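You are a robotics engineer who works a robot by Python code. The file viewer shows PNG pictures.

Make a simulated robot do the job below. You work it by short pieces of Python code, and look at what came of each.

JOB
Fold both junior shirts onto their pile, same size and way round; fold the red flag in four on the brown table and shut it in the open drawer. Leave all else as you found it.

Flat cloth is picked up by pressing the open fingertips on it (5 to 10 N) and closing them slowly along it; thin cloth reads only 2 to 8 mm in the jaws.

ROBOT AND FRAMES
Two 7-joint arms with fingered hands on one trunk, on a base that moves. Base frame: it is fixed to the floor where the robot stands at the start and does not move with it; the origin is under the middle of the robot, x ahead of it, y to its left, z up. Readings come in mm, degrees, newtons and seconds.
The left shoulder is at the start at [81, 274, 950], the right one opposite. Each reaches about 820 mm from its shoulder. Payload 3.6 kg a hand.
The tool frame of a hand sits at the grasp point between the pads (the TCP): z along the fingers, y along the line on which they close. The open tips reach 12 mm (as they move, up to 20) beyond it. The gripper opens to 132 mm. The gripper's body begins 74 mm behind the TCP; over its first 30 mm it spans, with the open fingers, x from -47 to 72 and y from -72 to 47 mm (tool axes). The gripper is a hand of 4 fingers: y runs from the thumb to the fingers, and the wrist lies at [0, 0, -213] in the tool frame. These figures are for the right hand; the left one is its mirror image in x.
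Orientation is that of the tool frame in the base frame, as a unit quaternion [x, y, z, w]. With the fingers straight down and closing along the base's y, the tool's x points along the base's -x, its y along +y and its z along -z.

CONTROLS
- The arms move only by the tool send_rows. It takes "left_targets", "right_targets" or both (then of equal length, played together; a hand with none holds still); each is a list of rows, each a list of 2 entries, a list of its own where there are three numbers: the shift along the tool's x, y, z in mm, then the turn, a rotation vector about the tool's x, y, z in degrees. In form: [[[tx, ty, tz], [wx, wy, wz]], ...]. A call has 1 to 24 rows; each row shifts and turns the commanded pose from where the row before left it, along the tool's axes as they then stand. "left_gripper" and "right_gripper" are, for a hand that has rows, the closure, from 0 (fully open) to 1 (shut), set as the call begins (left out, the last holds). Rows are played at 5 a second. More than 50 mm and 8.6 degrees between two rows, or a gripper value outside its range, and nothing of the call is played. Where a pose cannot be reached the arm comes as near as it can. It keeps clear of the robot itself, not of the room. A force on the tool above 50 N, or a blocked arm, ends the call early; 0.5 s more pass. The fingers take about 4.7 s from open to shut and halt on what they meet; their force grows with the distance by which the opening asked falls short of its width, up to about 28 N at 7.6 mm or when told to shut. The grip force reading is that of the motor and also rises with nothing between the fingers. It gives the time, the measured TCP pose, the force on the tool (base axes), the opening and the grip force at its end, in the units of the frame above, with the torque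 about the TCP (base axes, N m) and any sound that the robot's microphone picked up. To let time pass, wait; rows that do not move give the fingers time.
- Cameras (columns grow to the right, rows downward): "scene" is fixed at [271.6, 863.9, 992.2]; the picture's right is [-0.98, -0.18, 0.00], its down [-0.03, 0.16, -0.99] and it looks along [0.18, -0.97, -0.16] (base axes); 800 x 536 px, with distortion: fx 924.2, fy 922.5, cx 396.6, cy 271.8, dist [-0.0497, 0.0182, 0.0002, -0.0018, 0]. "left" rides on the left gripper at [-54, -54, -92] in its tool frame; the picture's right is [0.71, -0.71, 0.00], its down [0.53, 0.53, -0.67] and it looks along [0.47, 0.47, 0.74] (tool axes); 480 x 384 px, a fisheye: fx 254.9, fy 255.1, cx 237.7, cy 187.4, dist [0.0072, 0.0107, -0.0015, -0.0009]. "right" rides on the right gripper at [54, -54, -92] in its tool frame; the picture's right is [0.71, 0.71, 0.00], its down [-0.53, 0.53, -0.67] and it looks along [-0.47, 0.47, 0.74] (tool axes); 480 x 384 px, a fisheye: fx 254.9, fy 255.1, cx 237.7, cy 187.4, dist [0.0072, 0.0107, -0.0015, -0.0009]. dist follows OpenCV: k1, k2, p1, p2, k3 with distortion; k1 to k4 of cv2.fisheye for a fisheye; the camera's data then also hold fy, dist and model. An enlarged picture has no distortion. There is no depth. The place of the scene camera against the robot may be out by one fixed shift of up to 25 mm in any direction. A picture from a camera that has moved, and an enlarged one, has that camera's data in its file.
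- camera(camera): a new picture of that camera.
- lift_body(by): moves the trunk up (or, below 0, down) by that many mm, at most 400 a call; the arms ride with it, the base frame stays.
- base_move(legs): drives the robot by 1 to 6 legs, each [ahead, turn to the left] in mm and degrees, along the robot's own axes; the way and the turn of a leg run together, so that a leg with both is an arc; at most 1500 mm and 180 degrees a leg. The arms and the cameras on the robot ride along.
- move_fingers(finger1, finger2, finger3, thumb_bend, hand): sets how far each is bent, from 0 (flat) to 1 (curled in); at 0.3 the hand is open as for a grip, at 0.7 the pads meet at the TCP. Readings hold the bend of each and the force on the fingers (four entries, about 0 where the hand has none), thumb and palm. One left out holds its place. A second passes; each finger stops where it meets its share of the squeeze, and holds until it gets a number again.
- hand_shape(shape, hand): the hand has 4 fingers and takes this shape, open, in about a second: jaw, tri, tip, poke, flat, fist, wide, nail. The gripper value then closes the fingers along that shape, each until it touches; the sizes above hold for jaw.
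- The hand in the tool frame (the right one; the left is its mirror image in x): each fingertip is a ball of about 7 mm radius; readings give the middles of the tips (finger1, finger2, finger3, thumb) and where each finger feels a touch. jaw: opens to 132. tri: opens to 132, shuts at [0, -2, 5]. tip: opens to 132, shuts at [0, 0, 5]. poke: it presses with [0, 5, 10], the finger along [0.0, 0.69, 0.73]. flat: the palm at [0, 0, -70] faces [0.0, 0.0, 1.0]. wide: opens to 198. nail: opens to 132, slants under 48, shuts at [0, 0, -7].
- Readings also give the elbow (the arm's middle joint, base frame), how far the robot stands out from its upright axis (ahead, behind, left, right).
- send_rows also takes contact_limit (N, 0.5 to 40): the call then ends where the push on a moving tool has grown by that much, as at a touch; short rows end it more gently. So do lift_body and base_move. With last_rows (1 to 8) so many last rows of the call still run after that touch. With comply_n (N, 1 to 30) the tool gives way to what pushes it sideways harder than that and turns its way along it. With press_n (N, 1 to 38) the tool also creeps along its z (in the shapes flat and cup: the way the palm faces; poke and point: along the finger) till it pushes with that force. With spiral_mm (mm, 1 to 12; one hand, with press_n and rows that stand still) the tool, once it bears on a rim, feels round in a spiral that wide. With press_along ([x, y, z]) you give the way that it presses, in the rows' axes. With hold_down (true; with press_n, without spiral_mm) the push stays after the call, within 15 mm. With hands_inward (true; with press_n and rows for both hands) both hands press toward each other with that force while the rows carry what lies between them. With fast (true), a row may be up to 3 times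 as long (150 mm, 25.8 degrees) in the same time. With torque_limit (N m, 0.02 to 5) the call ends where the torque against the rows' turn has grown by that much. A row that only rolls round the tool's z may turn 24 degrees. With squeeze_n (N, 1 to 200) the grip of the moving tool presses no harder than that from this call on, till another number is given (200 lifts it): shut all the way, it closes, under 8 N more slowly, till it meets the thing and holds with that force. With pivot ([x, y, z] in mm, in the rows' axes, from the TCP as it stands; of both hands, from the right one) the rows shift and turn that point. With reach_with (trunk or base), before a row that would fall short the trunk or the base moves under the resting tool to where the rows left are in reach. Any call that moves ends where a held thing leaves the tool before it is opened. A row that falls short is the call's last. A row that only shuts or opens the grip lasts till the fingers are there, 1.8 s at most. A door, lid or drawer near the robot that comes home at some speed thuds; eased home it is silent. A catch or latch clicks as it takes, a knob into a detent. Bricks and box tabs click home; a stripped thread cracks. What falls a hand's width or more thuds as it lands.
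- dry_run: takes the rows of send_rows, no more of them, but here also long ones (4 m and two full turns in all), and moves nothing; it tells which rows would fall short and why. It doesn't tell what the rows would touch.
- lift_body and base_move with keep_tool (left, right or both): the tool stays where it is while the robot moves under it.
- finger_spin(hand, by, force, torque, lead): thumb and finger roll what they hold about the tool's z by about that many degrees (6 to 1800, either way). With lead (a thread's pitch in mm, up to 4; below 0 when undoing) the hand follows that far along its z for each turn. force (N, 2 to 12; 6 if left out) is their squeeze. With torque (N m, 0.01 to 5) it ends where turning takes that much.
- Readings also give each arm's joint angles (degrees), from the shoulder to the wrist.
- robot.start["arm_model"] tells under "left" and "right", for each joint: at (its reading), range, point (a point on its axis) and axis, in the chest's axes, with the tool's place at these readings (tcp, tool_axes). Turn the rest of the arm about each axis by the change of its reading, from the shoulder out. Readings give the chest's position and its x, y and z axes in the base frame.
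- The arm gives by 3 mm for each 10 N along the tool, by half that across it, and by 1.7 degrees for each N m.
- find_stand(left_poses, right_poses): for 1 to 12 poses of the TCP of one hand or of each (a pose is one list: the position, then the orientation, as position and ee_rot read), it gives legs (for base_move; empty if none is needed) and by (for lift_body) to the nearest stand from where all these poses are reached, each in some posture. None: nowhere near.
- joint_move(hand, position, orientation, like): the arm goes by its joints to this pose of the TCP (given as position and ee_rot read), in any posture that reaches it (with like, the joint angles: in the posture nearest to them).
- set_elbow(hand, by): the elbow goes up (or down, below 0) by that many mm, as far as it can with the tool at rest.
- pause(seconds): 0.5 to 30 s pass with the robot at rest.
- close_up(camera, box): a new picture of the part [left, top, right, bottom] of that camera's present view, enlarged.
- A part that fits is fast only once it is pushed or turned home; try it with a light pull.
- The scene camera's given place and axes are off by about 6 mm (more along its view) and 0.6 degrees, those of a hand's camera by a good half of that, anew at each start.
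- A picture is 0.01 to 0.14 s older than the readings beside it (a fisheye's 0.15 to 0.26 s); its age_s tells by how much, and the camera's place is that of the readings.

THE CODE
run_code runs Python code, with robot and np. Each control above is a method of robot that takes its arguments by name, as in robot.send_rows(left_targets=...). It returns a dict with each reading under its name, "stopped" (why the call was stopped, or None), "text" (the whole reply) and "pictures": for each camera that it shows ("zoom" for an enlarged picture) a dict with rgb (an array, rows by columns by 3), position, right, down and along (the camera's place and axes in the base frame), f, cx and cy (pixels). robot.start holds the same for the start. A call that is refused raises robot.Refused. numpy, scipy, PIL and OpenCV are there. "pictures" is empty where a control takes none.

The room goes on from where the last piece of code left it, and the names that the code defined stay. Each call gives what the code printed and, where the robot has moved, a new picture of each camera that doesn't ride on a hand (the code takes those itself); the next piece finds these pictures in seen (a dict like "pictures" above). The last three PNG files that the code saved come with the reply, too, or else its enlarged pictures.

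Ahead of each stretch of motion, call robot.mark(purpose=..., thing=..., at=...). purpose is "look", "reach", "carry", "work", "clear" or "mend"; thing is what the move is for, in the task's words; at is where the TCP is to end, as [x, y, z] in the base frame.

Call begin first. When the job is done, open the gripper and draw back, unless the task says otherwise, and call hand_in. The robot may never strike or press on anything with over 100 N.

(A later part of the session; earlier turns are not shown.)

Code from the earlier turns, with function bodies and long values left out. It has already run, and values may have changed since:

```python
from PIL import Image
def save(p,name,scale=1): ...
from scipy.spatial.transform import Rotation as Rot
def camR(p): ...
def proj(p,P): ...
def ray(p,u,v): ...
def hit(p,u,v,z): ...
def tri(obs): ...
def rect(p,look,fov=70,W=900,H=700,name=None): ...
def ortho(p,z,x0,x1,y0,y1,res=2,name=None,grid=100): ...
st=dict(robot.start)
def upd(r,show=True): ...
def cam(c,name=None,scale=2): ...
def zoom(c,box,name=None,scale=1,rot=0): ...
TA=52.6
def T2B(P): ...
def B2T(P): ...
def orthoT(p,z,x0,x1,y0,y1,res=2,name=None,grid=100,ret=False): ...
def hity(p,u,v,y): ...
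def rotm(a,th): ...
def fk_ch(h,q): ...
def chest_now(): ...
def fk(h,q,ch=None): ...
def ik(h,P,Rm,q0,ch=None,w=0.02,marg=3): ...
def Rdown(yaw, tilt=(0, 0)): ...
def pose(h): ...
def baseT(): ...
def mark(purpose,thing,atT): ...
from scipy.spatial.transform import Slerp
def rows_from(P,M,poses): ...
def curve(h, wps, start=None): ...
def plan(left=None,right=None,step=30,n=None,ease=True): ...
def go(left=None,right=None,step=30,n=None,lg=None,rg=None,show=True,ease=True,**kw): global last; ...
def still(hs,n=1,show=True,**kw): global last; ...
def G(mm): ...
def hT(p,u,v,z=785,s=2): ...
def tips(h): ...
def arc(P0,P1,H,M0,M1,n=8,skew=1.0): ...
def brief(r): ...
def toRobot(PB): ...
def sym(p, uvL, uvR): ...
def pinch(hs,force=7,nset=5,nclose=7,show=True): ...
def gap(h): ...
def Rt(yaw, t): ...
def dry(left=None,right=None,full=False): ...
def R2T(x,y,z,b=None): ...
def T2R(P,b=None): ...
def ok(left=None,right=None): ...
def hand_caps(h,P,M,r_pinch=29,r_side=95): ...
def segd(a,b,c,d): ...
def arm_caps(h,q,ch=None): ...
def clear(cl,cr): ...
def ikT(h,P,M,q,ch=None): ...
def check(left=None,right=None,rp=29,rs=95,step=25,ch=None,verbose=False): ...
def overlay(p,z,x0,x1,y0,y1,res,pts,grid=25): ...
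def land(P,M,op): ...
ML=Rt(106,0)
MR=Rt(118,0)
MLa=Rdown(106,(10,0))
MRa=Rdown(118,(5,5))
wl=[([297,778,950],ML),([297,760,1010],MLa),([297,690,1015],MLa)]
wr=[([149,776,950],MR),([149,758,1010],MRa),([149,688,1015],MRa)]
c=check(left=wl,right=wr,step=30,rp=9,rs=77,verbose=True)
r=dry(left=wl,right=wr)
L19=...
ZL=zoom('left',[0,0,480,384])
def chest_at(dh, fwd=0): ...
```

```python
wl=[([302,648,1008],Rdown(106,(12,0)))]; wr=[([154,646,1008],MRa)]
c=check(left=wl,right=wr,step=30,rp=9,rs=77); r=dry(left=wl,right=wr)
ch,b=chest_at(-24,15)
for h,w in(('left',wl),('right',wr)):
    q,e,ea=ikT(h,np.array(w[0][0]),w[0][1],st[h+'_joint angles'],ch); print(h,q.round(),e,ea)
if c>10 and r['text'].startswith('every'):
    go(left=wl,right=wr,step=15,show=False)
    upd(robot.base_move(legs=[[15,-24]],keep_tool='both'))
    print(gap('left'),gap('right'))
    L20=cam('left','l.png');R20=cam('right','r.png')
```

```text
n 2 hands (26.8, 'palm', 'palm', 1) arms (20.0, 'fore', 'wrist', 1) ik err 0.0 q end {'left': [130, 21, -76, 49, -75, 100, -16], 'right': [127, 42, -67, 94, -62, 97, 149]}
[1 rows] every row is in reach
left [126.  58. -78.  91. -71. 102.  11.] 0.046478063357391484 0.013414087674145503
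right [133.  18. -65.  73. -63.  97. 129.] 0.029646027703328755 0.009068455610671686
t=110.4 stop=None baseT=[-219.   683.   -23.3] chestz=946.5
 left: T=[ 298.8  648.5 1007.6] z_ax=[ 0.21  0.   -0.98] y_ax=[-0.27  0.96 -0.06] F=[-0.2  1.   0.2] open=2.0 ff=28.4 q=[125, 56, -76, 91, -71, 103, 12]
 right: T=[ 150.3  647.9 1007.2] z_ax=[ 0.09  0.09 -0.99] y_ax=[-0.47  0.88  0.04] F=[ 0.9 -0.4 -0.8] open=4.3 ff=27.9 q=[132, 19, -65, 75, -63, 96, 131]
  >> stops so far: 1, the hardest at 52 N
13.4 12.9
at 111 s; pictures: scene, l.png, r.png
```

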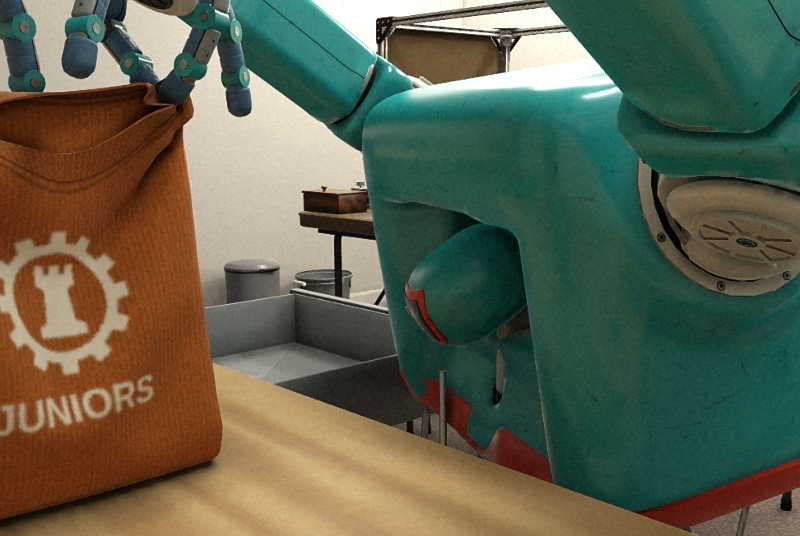

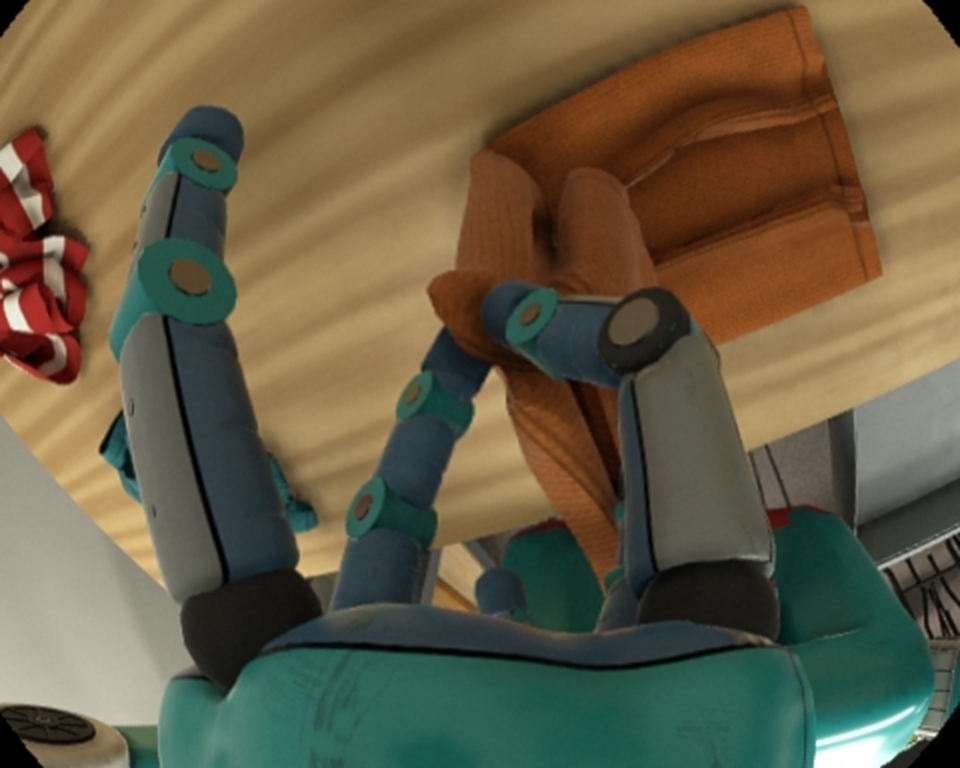

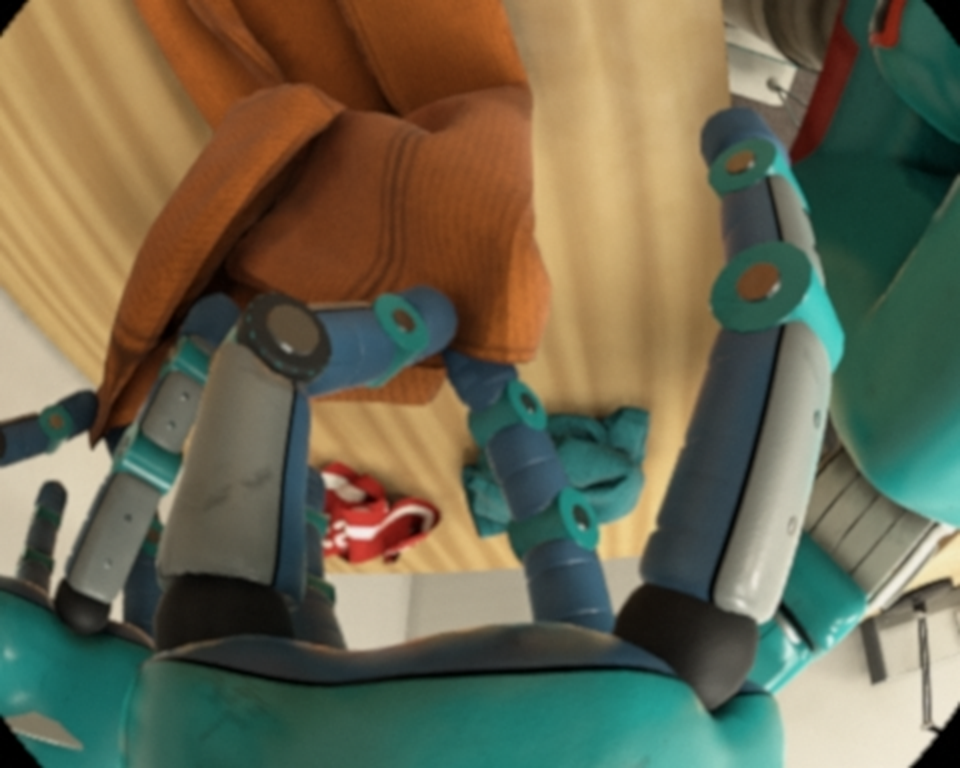

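```python
MLe=Rt(106,8); MRe=Rt(116,14)
path=[(600,992),(540,950),(492,895),(466,842)]
sl=Slerp([0,1],Rot.from_matrix([pose('left')[1],MLe])); sr=Slerp([0,1],Rot.from_matrix([pose('right')[1],MRe]))
wl=[([301+2.2*(i+1),y,z],sl((i+1)/4).as_matrix()) for i,(y,z) in enumerate(path)]
wr=[([151+2.2*(i+1),y,z],sr((i+1)/4).as_matrix()) for i,(y,z) in enumerate(path)]
c=check(left=wl,right=wr,step=30,rp=9,rs=77,verbose=True); r=dry(left=wl,right=wr)
if c>10 and r['text'].startswith('every'):
    go(left=wl,right=wr,step=20)
    print(gap('left'),gap('right'))
    L21=cam('left','l.png');R21=cam('right','r.png')
```

```text
n 9 hands (27.2, 'sideA', 'sideB', 8) arms (37.1, 'wrist', 'fore', 0) ik err 0.0 q end {'left': [115, 8, -83, 29, -74, 102, -7], 'right': [102, 43, -70, 96, -67, 88, 117]}
[28, 30, 29, 29, 28, 28, 27, 27, 27] [0.0, 0.0, 0.0, 0.0, 0.0, 0.0, 0.0, 0.0, 0.0]
[7 rows] every row is in reach
t=115.8 stop=None baseT=[-219.   683.   -23.2] chestz=946.4
 left: T=[309.6 466.5 841.9] z_ax=[-0.03  0.13 -0.99] y_ax=[-0.28  0.95  0.14] F=[-1.1 -0.4  0.3] open=2.0 ff=28.0 q=[115, 9, -83, 30, -75, 102, -6]
 right: T=[159.6 465.6 842.9] z_ax=[-0.11  0.21 -0.97] y_ax=[-0.43  0.87  0.24] F=[ 1.  -0.4 -0.5] open=4.1 ff=28.2 q=[103, 43, -70, 96, -67, 89, 118]
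  >> stops so far: 1, the hardest at 52 N
14.5 12.9
at 116 s; pictures: scene, l.png, r.png
```

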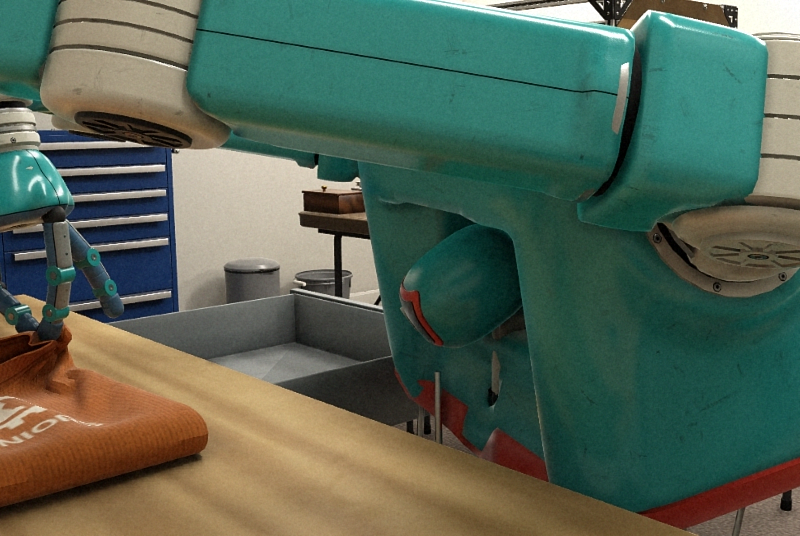

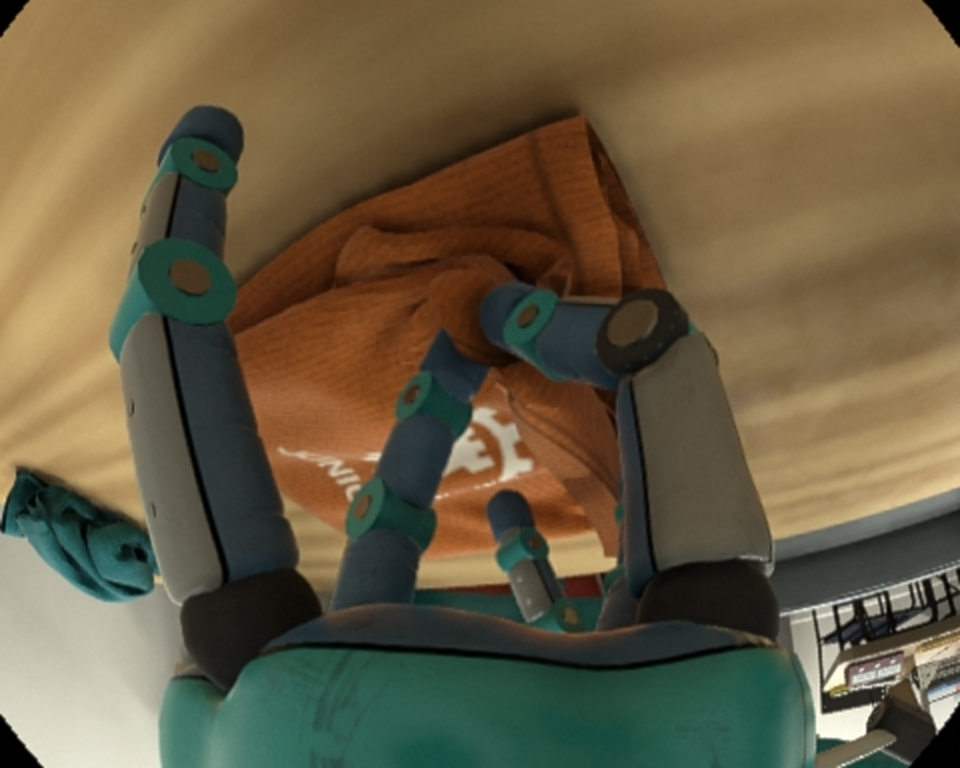

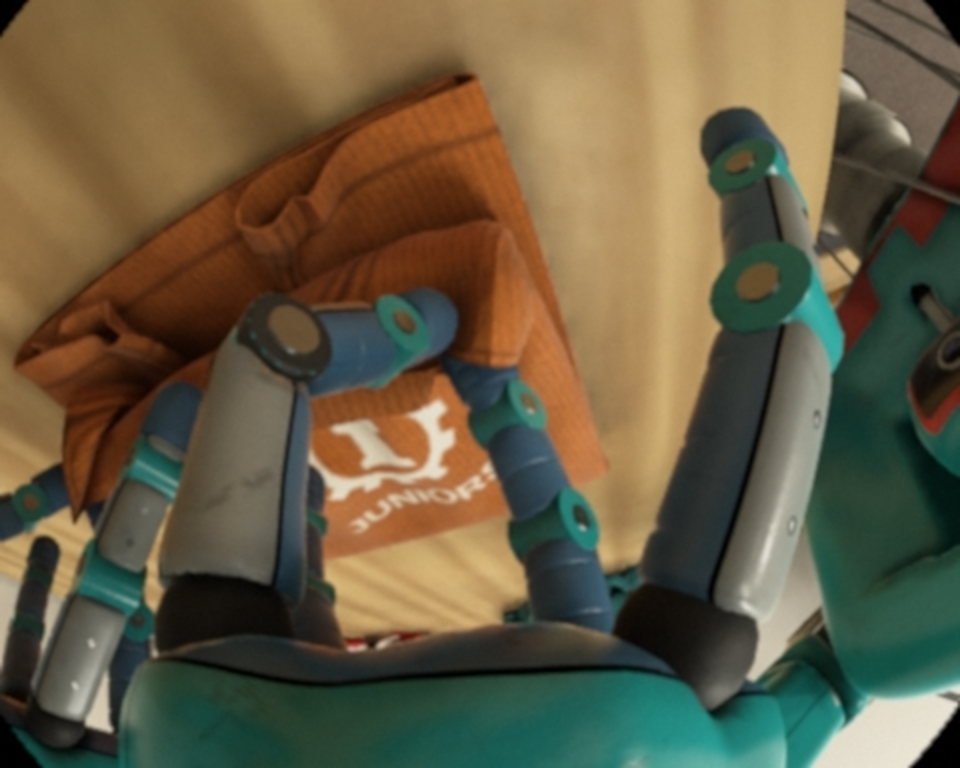

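```python
S=seen['scene']
print('hem',hT(L21,583,115,790),hT(R21,473,75,788),hT(R21,17,362,788))
print('fold near corner',hT(R21,607,468,795),hT(R21,330,557,805),hT(S,207,440,795,1))
X,e=tri([(R21,607/2,468/2),(S,203,450)]); print(B2T(X),e)
a=orthoT(L21,803,50,400,350,750,0.6,None,50); b=orthoT(R21,803,50,400,350,750,0.6,None,50); Image.fromarray(np.hstack([a,b])).save('o0.png')
zoom('scene',[0,290,240,520],'z0.png',1.5)
```

```text
hem [335.8 426.4 790. ] [136.2 424.3 788. ] [342.9 434.5 788. ]
fold near corner [130.7 661.2 795. ] [316.2 653.6 805. ] [133.5 625.5 795. ]
[137.77 640.04 798.98] [7.831274144002939, 7.831274144002741]
at 116 s; pictures: o0.png, z0.png
```

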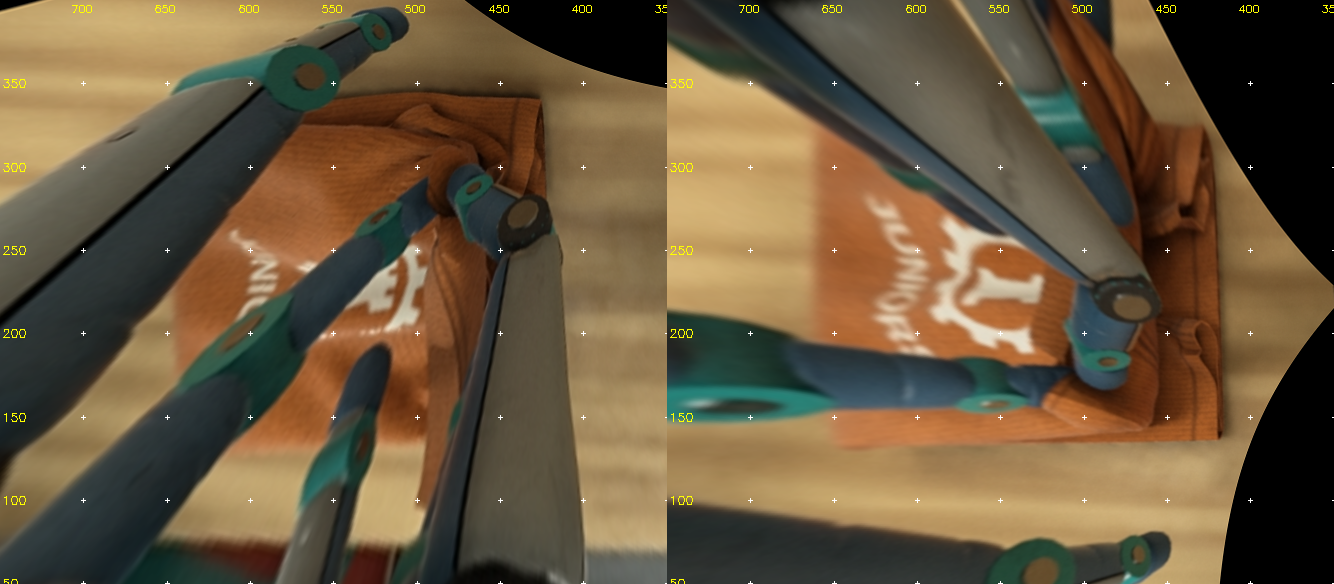

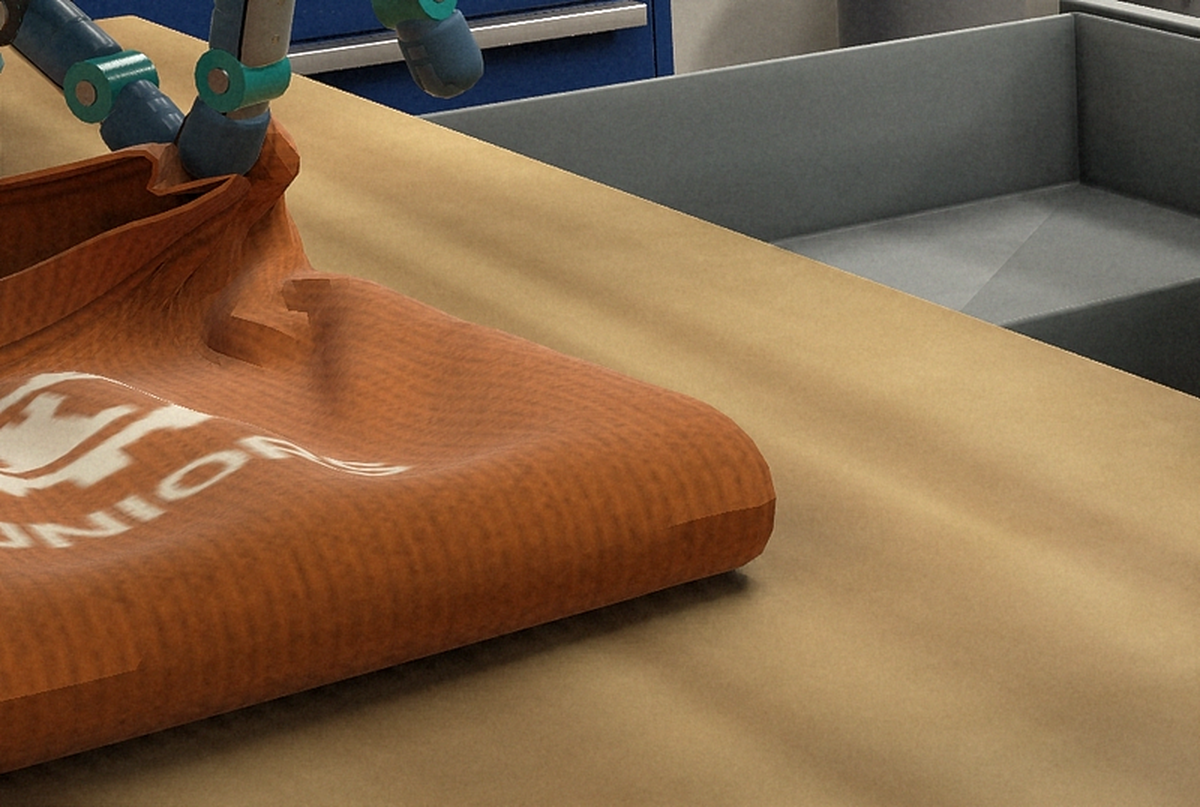

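```python
wl=[([312,448,826],Rt(106,4))]; wr=[([162,447,826],Rt(116,16))]
r=dry(left=wl,right=wr)
wl2=[([312,425,823],Rt(106,-3)),([311,402,824],Rt(106,-10)),([305,400,880],Rt(106,-14))]
wr2=[([162,424,823],Rt(116,10)),([161,401,824],Rt(116,0)),([150,398,880],Rt(116,-4))]
c=check(left=wl+wl2,right=wr+wr2,step=15,rp=16,rs=95,verbose=True); r=dry(left=wl+wl2,right=wr+wr2)
```

```text
[1 rows] every row is in reach
n 11 hands (17.1, 'sideA', 'sideB', 3) arms (41.0, 'fore', 'wrist', 0) ik err 0.0 q end {'left': [116, 16, -78, 45, -76, 83, 3], 'right': [110, 50, -72, 104, -75, 96, 119]}
[21, 20, 18, 17, 18, 22, 23, 23, 23, 24, 24] [0.0, 0.0, 0.0, 0.0, 0.0, 0.0, 0.0, 0.0, 0.0, 0.0, 0.0]
[5 rows] every row is in reach
at 116 s; pictures: scene
```

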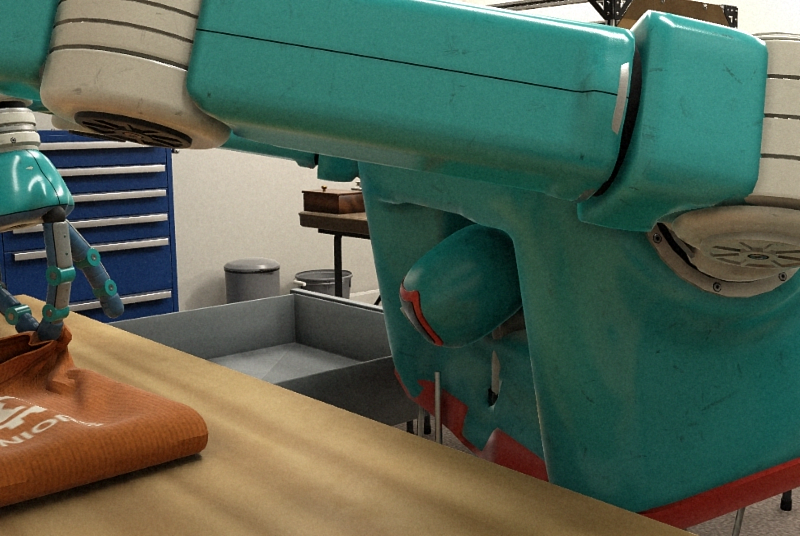

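```python
go(left=wl,right=wr,step=10,show=False)
mark('clear','orange junior shirt',[305,400,880])
still(['left','right'],1,show=False,left_gripper=G(20),right_gripper=G(20))
go(left=wl2,right=wr2,step=15)
L22=cam('left','l.png');R22=cam('right','r.png')
a=orthoT(L22,805,50,400,350,750,0.6,None,50); b=orthoT(R22,805,50,400,350,750,0.6,None,50); Image.fromarray(np.hstack([a,b])).save('o0.png')
```

```text
t=119.4 stop=stopped in row 5 (right hand): the held thing left the tool; the commanded pose is now the measured one baseT=[-219.   683.   -23.3] chestz=946.4
 left: T=[311.2 413.8 822.9] z_ax=[ 0.03 -0.1  -1.  ] y_ax=[-0.27  0.96 -0.1 ] F=[0.1 0.8 0.2] open=18.8 ff=0.1 q=[112, 10, -81, 37, -76, 87, -2]
 right: T=[161.9 411.1 823.3] z_ax=[-0.04  0.09 -1.  ] y_ax=[-0.44  0.89  0.1 ] F=[ 0.2 -0.3 -0.2] open=20.0 ff=0.1 q=[102, 48, -72, 100, -74, 89, 115]
  >> stops so far: 1, the hardest at 52 N
  >> stopped in row 5 (right hand): the held thing left the tool; the commanded pose is now the measured one
at 120 s; pictures: scene, l.png, r.png, o0.png
```

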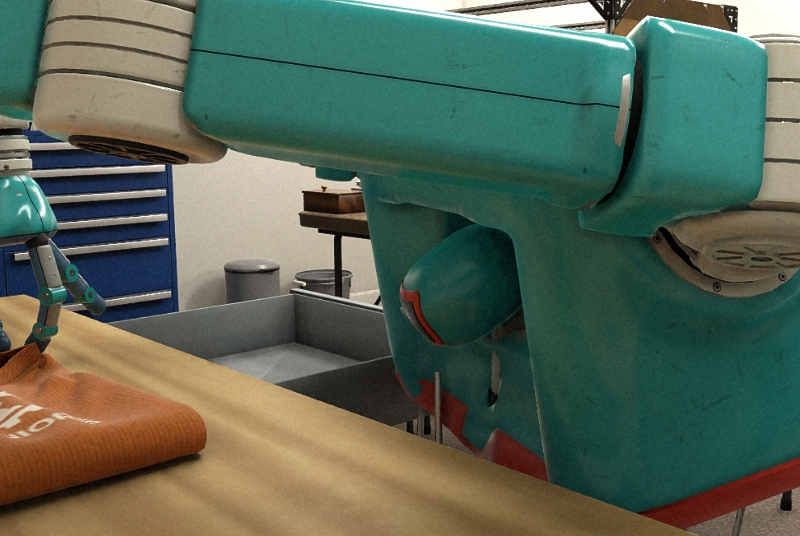

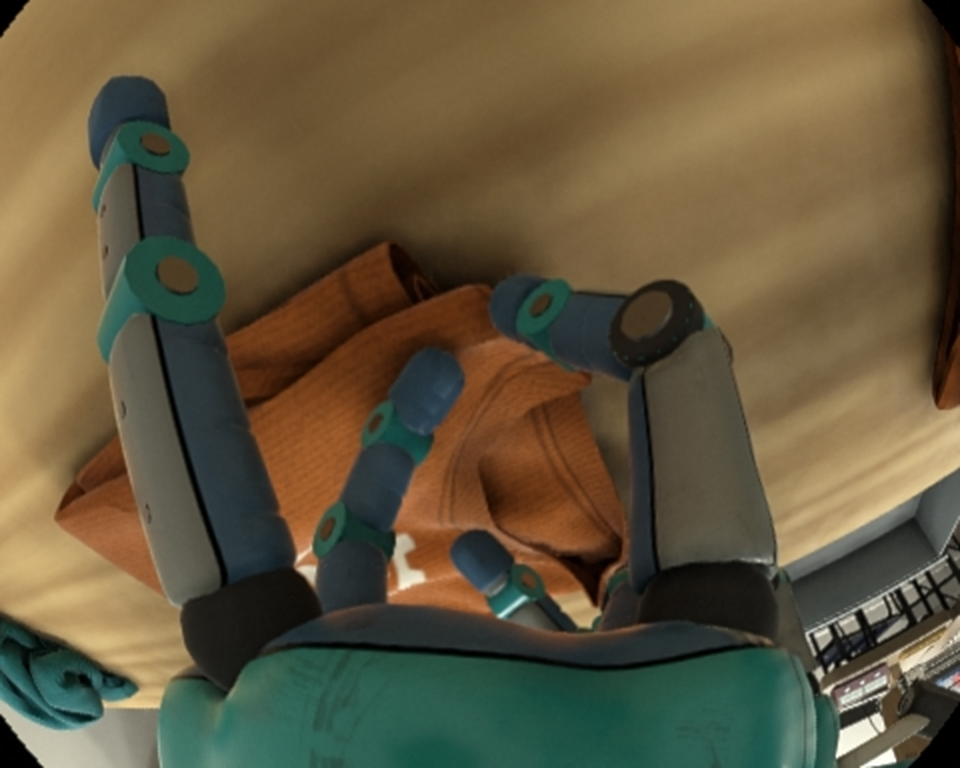

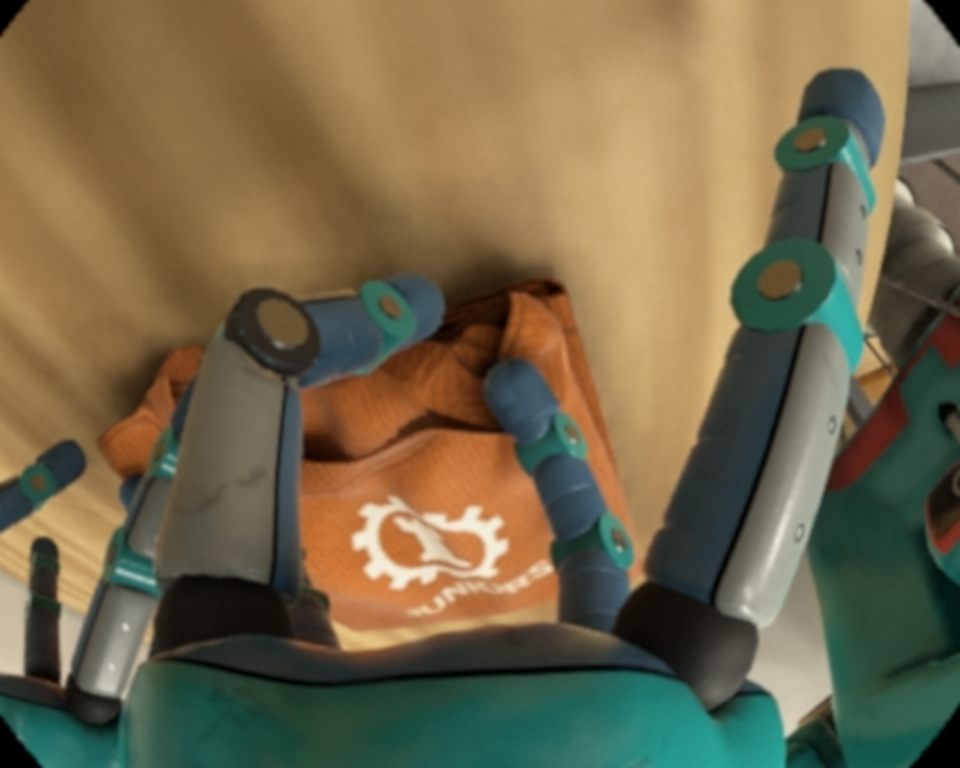

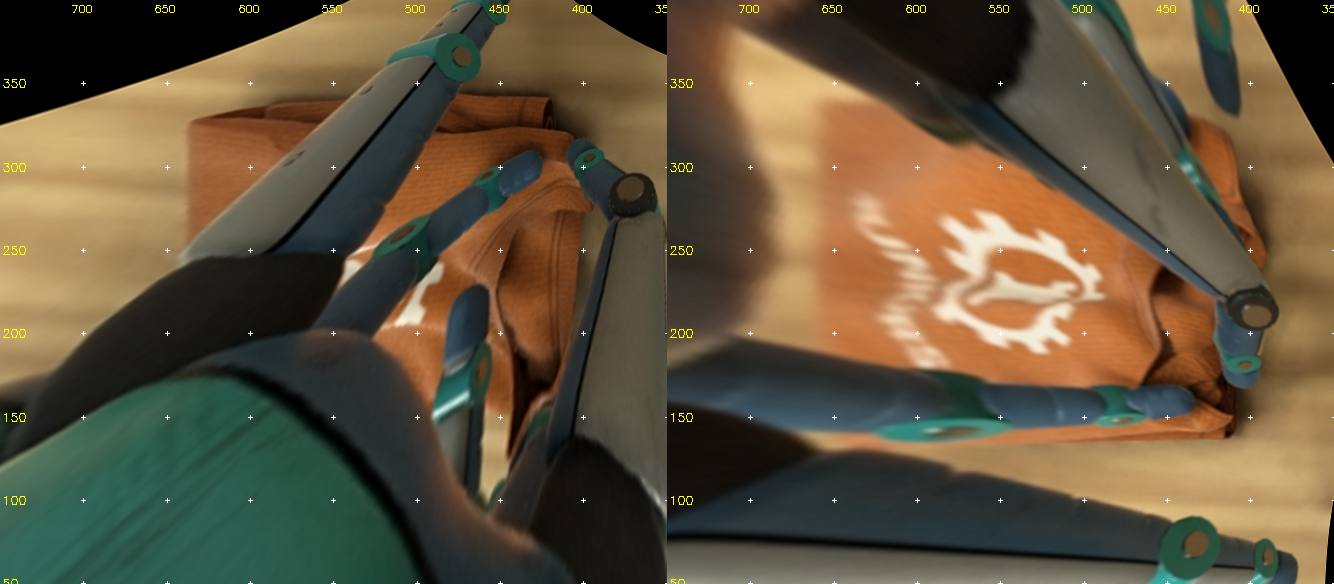

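```python
wl=[([311,402,832],Rt(106,-9)),([312,420,880],Rt(118,-8)),([325,500,895],Rt(168,4))]
wr=[([161,400,832],Rt(116,2)),([150,410,880],Rt(135,0)),([150,490,895],Rt(206,-10))]
c=check(left=wl,right=wr,step=20,rp=30,rs=95,verbose=True); r=dry(left=wl,right=wr)
if c>10 and r['text'].startswith('every'):
    go(left=wl,right=wr,step=35,lg=G(62),rg=G(62),show=False)
    mark('reach','orange junior shirt, open-end corners',[315,452,800])
    upd(robot.base_move(legs=[[12,-8]]))
    L23=cam('left','l.png');R23=cam('right','r.png')
    a=orthoT(L23,803,50,400,350,750,0.6,None,50); b=orthoT(R23,803,50,400,350,750,0.6,None,50); Image.fromarray(np.hstack([a,b])).save('o0.png')
```

```text
n 24 hands (20.5, 'sideA', 'sideB', 0) arms (54.4, 'fore', 'wrist', 0) ik err 0.0 q end {'left': [117, 24, -82, 46, -68, 99, 59], 'right': [107, 41, -62, 107, -79, 93, 42]}
[20, 23, 23, 24, 25, 26, 26, 27, 30, 33, 37, 43, 49, 55, 62, 69, 65, 61, 57, 54, 51, 49, 48, 47] [0.0, 0.0, 0.0, 0.0, 0.0, 0.0, 0.0, 0.0, 0.0, 0.0, 0.0, 0.0, 0.0, 0.0, 0.0, 0.0, 0.0, 0.0, 0.0, 0.0, 0.0, 0.0, 0.0, 0.0]
[14 rows] every row is in reach
t=124.3 stop=None baseT=[-204.1  686.8  -31.3] chestz=946.4
 left: T=[305.7 427.6 894.8] z_ax=[-0.06  0.03 -1.  ] y_ax=[-0.94  0.35  0.07] F=[-0.3  0.  -0.1] open=62.1 ff=0.0 q=[117, 24, -82, 46, -68, 99, 59]
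 right: T=[131.7 442.6 895.8] z_ax=[ 0.17  0.06 -0.98] y_ax=[-0.94 -0.3  -0.18] F=[ 0.1 -0.4 -0.5] open=62.6 ff=0.0 q=[107, 41, -61, 108, -79, 93, 43]
  >> stops so far: 1, the hardest at 52 N
at 124 s; pictures: scene, l.png, r.png, o0.png
```

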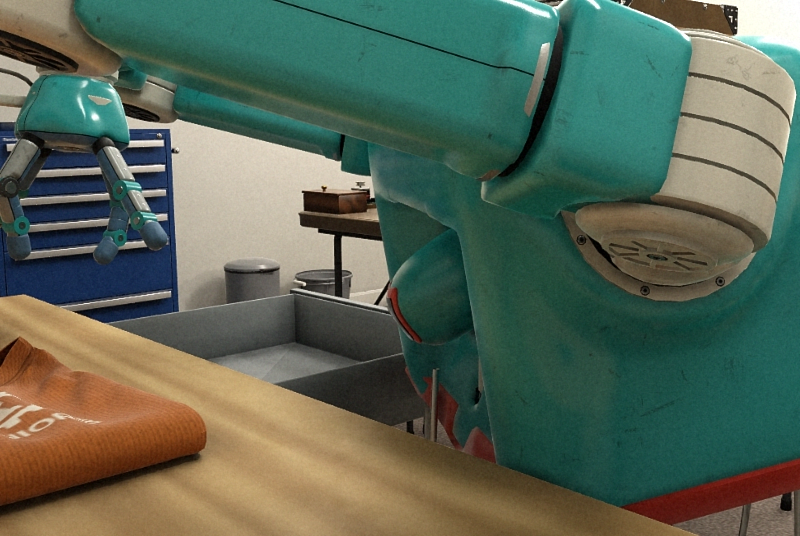

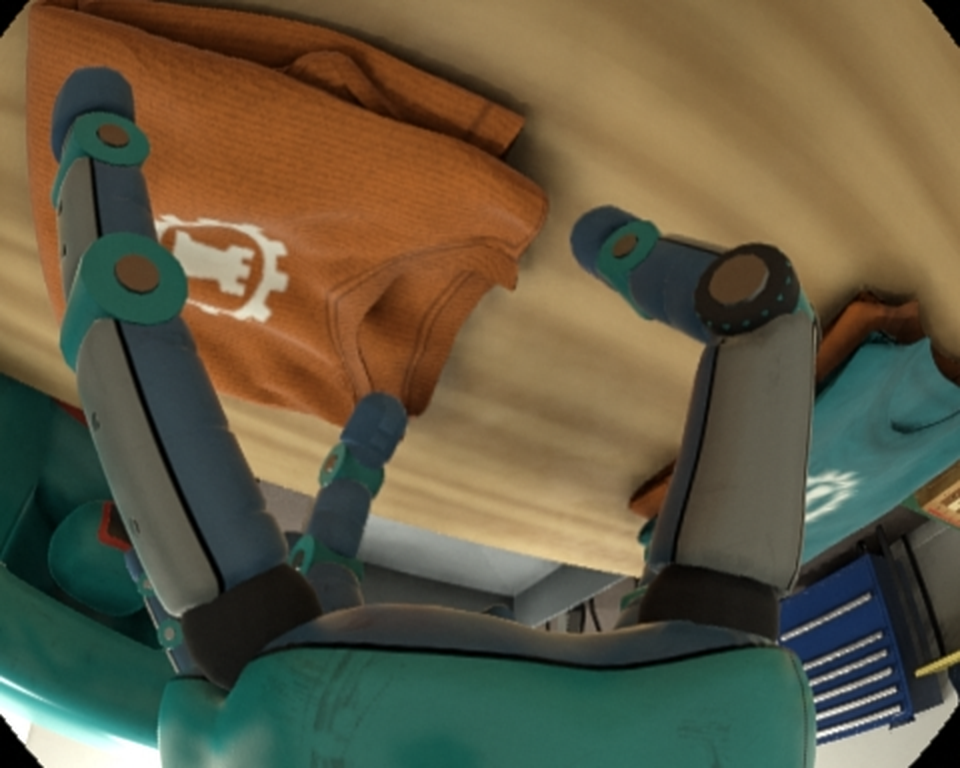

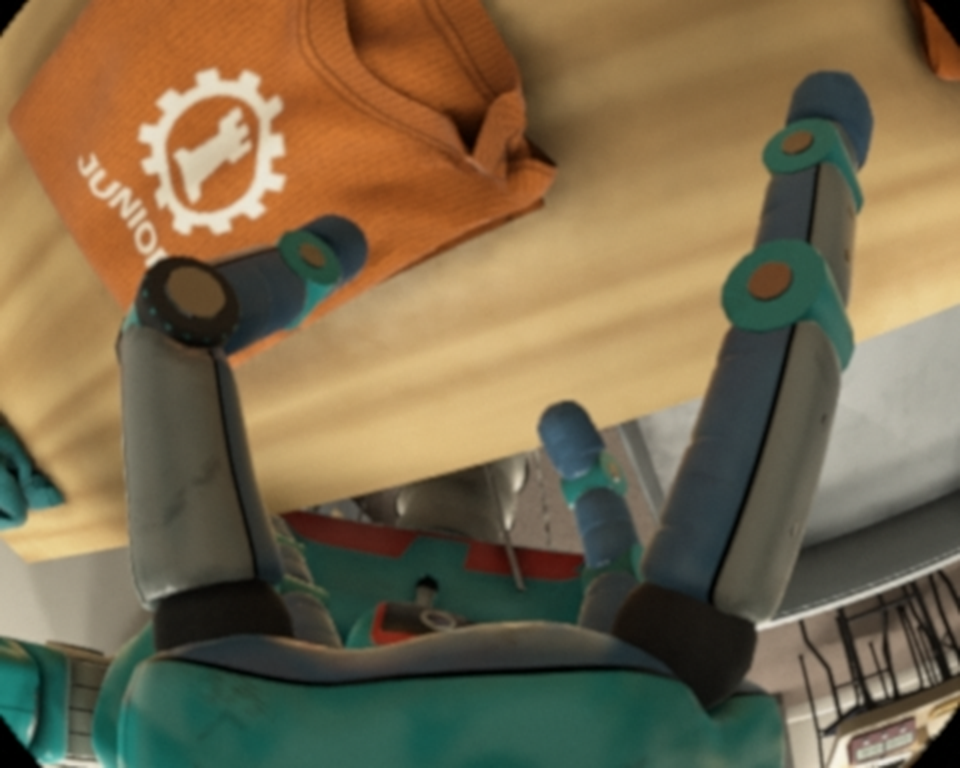

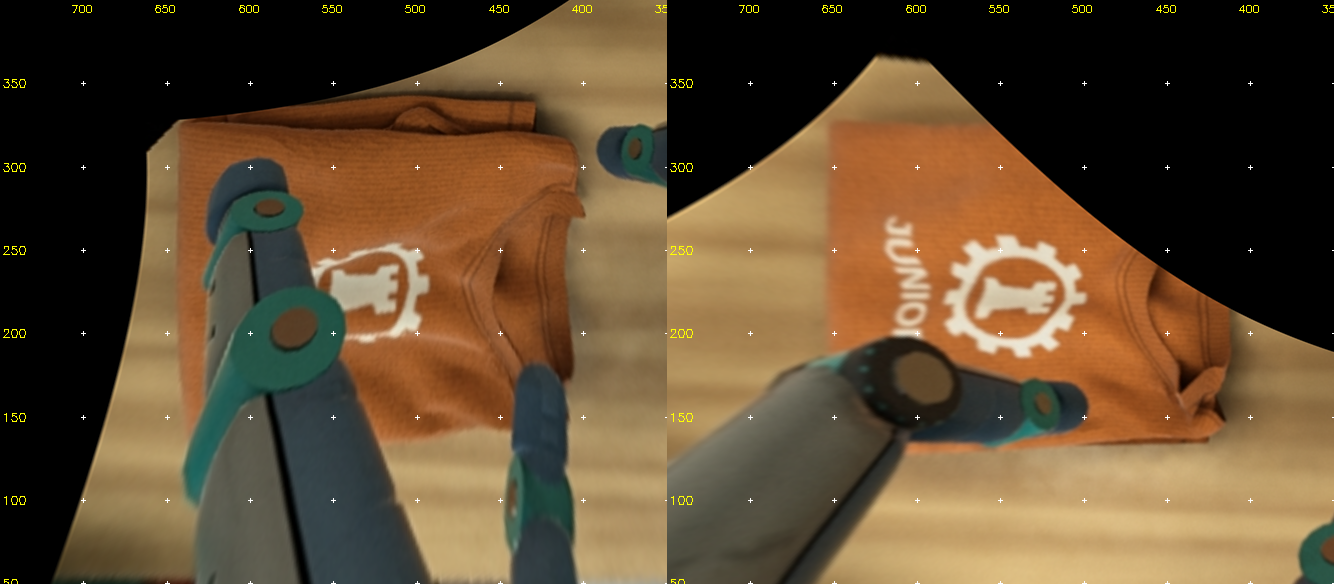

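```python
def MLc(t): return Rt(155,t)      # finger2 is the inner finger
def MRc(t): return Rt(205,-t)     # the thumb is the inner finger
wl=[([315,459,850],MLc(12)),([315,459,812],MLc(12))]; wr=[([156,457,850],MRc(12)),([156,457,812],MRc(12))]
c=check(left=wl,right=wr,step=20,rp=38,rs=95); 
c2=check(left=wl+[([301,465,798],MLc(20))],right=wr+[([170,463,798],MRc(20))],step=20,rp=11,rs=85,verbose=True)
r=dry(left=wl+[([301,465,798],MLc(20))],right=wr+[([170,463,798],MRc(20))])
if min(c,c2)>8 and r['text'].startswith('every'):
    go(left=wl,right=wr,step=15,show=False)
    still(['left','right'],7,press_n=6)
    print(B2T(tips('left')),B2T(tips('right')),st['left_finger forces'],st['right_finger forces'])
    L24=cam('left','l.png');R24=cam('right','r.png')
```

```text
n 5 hands (42.6, 'palm', 'cam', 1) arms (88.7, 'fore', 'cam', 0) ik err 0.0 q end {'left': [107, 26, -83, 51, -67, 97, 53], 'right': [99, 37, -67, 107, -90, 85, 36]}
n 7 hands (41.6, 'sideA', 'sideA', 6) arms (88.6, 'fore', 'cam', 0) ik err 0.0 q end {'left': [105, 23, -82, 44, -64, 102, 50], 'right': [95, 38, -67, 111, -99, 78, 38]}
[44, 42, 43, 43, 47, 47, 41] [0.0, 0.0, 0.0, 0.0, 0.0, 0.0, 0.0]
[3 rows] every row is in reach
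t=127.7 stop=None baseT=[-204.1  686.8  -31.3] chestz=946.6
 left: T=[313.4 459.6 800.8] z_ax=[-0.18  0.08 -0.98] y_ax=[-0.89  0.41  0.2 ] F=[ 1.  -0.5  6.1] open=62.1 ff=0.1 q=[106, 27, -83, 54, -68, 95, 54]
 right: T=[157.7 458.1 801.6] z_ax=[ 0.18  0.08 -0.98] y_ax=[-0.89 -0.41 -0.2 ] F=[-1.3 -1.8  6. ] open=63.2 ff=0.0 q=[98, 36, -68, 107, -92, 85, 36]
  >> stops so far: 1, the hardest at 52 N
[[356.14 546.15 810.66]
 [279.51 474.68 803.19]
 [274.57 371.01 810.43]
 [345.03 444.59 789.43]] [[196.42 371.75 808.48]
 [123.97 442.36 790.93]
 [116.36 544.17 809.31]
 [192.52 473.91 803.71]] [0.0, 0.0, 0.1, 0.1, 6.1, 0.0] [0.1, 6.4, 0.1, 0.0, 0.1, 0.1]
at 128 s; pictures: scene, l.png, r.png
```

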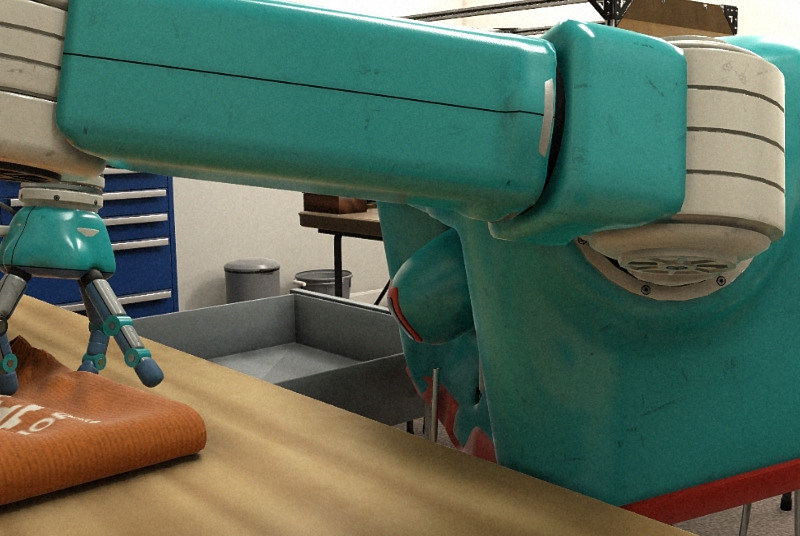

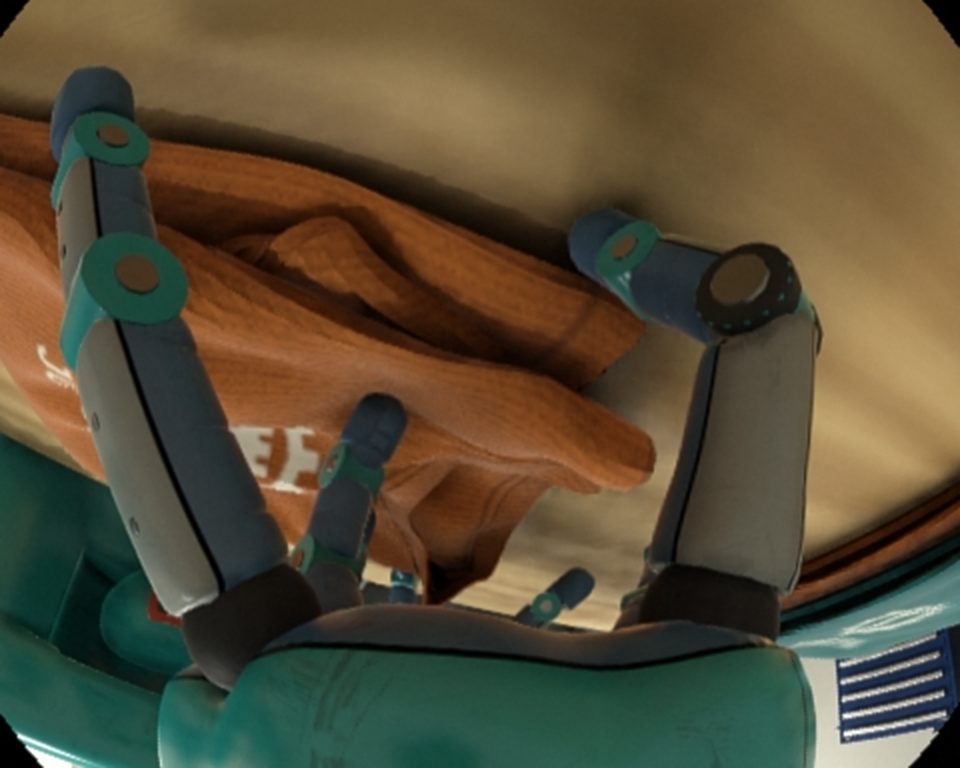

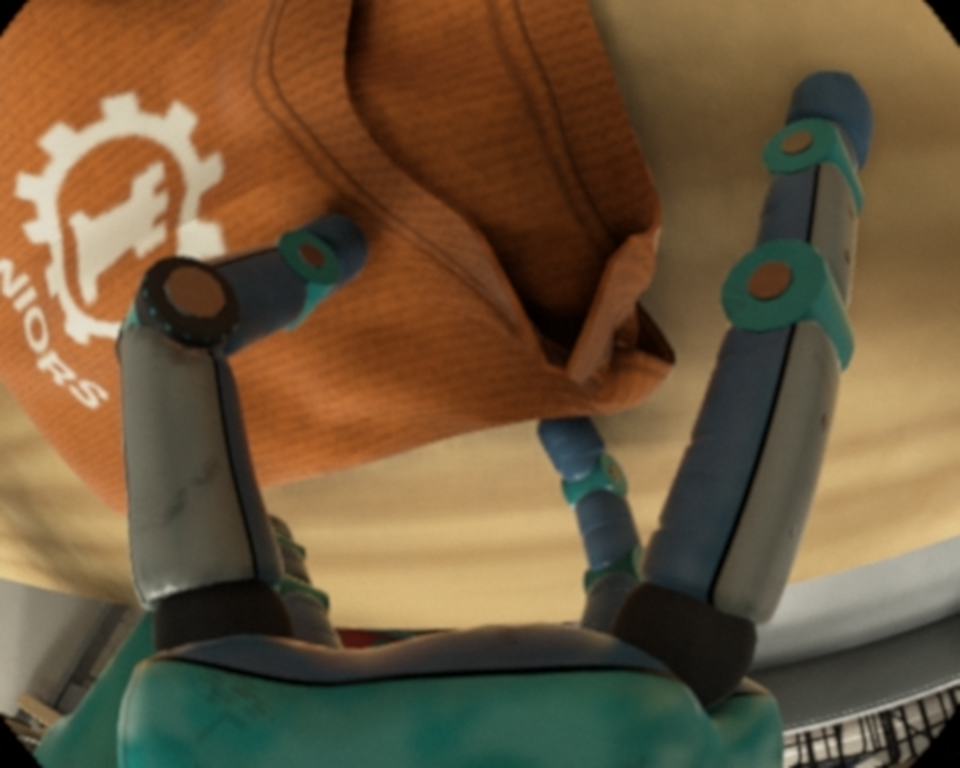

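```python
mark('work','orange junior shirt, pinch all layers',[300,466,797])
PL,_=pose('left');PR,_=pose('right')
r=go(left=[(PL+[-14,6,-4.5],MLc(11))],right=[(PR+[14,6,-4.5],MRc(11))],n=9,ease=False,lg=1,rg=1,show=False)
still(['left','right'],3)
print(gap('left'),gap('right'),B2T(tips('left')),B2T(tips('right')),st['left_finger forces'],st['right_finger forces'])
L25=cam('left','l.png');R25=cam('right','r.png')
```

```text
t=131.1 stop=None baseT=[-204.1  686.8  -31.3] chestz=946.6
 left: T=[297.3 466.2 796.9] z_ax=[-0.19  0.09 -0.98] y_ax=[-0.89  0.41  0.21] F=[-1.5  0.2  5.9] open=8.1 ff=28.0 q=[106, 30, -83, 60, -68, 94, 58]
 right: T=[172.8 464.5 798. ] z_ax=[ 0.19  0.09 -0.98] y_ax=[-0.89 -0.41 -0.21] F=[0.3 0.6 5.8] open=7.2 ff=27.9 q=[98, 34, -68, 103, -92, 84, 35]
  >> stops so far: 1, the hardest at 52 N
17.4 16.7 [[336.28 548.4  802.79]
 [280.9  473.44 796.91]
 [260.81 383.33 802.31]
 [296.63 467.03 793.01]] [[208.7  385.63 799.83]
 [168.74 463.   790.95]
 [134.17 545.84 802.  ]
 [183.12 469.68 796.67]] [0.0, 0.0, 0.0, 0.0, 0.1, 0.0] [0.0, 0.0, 0.1, 0.0, 0.0, 0.0]
at 132 s; pictures: scene, l.png, r.png
```

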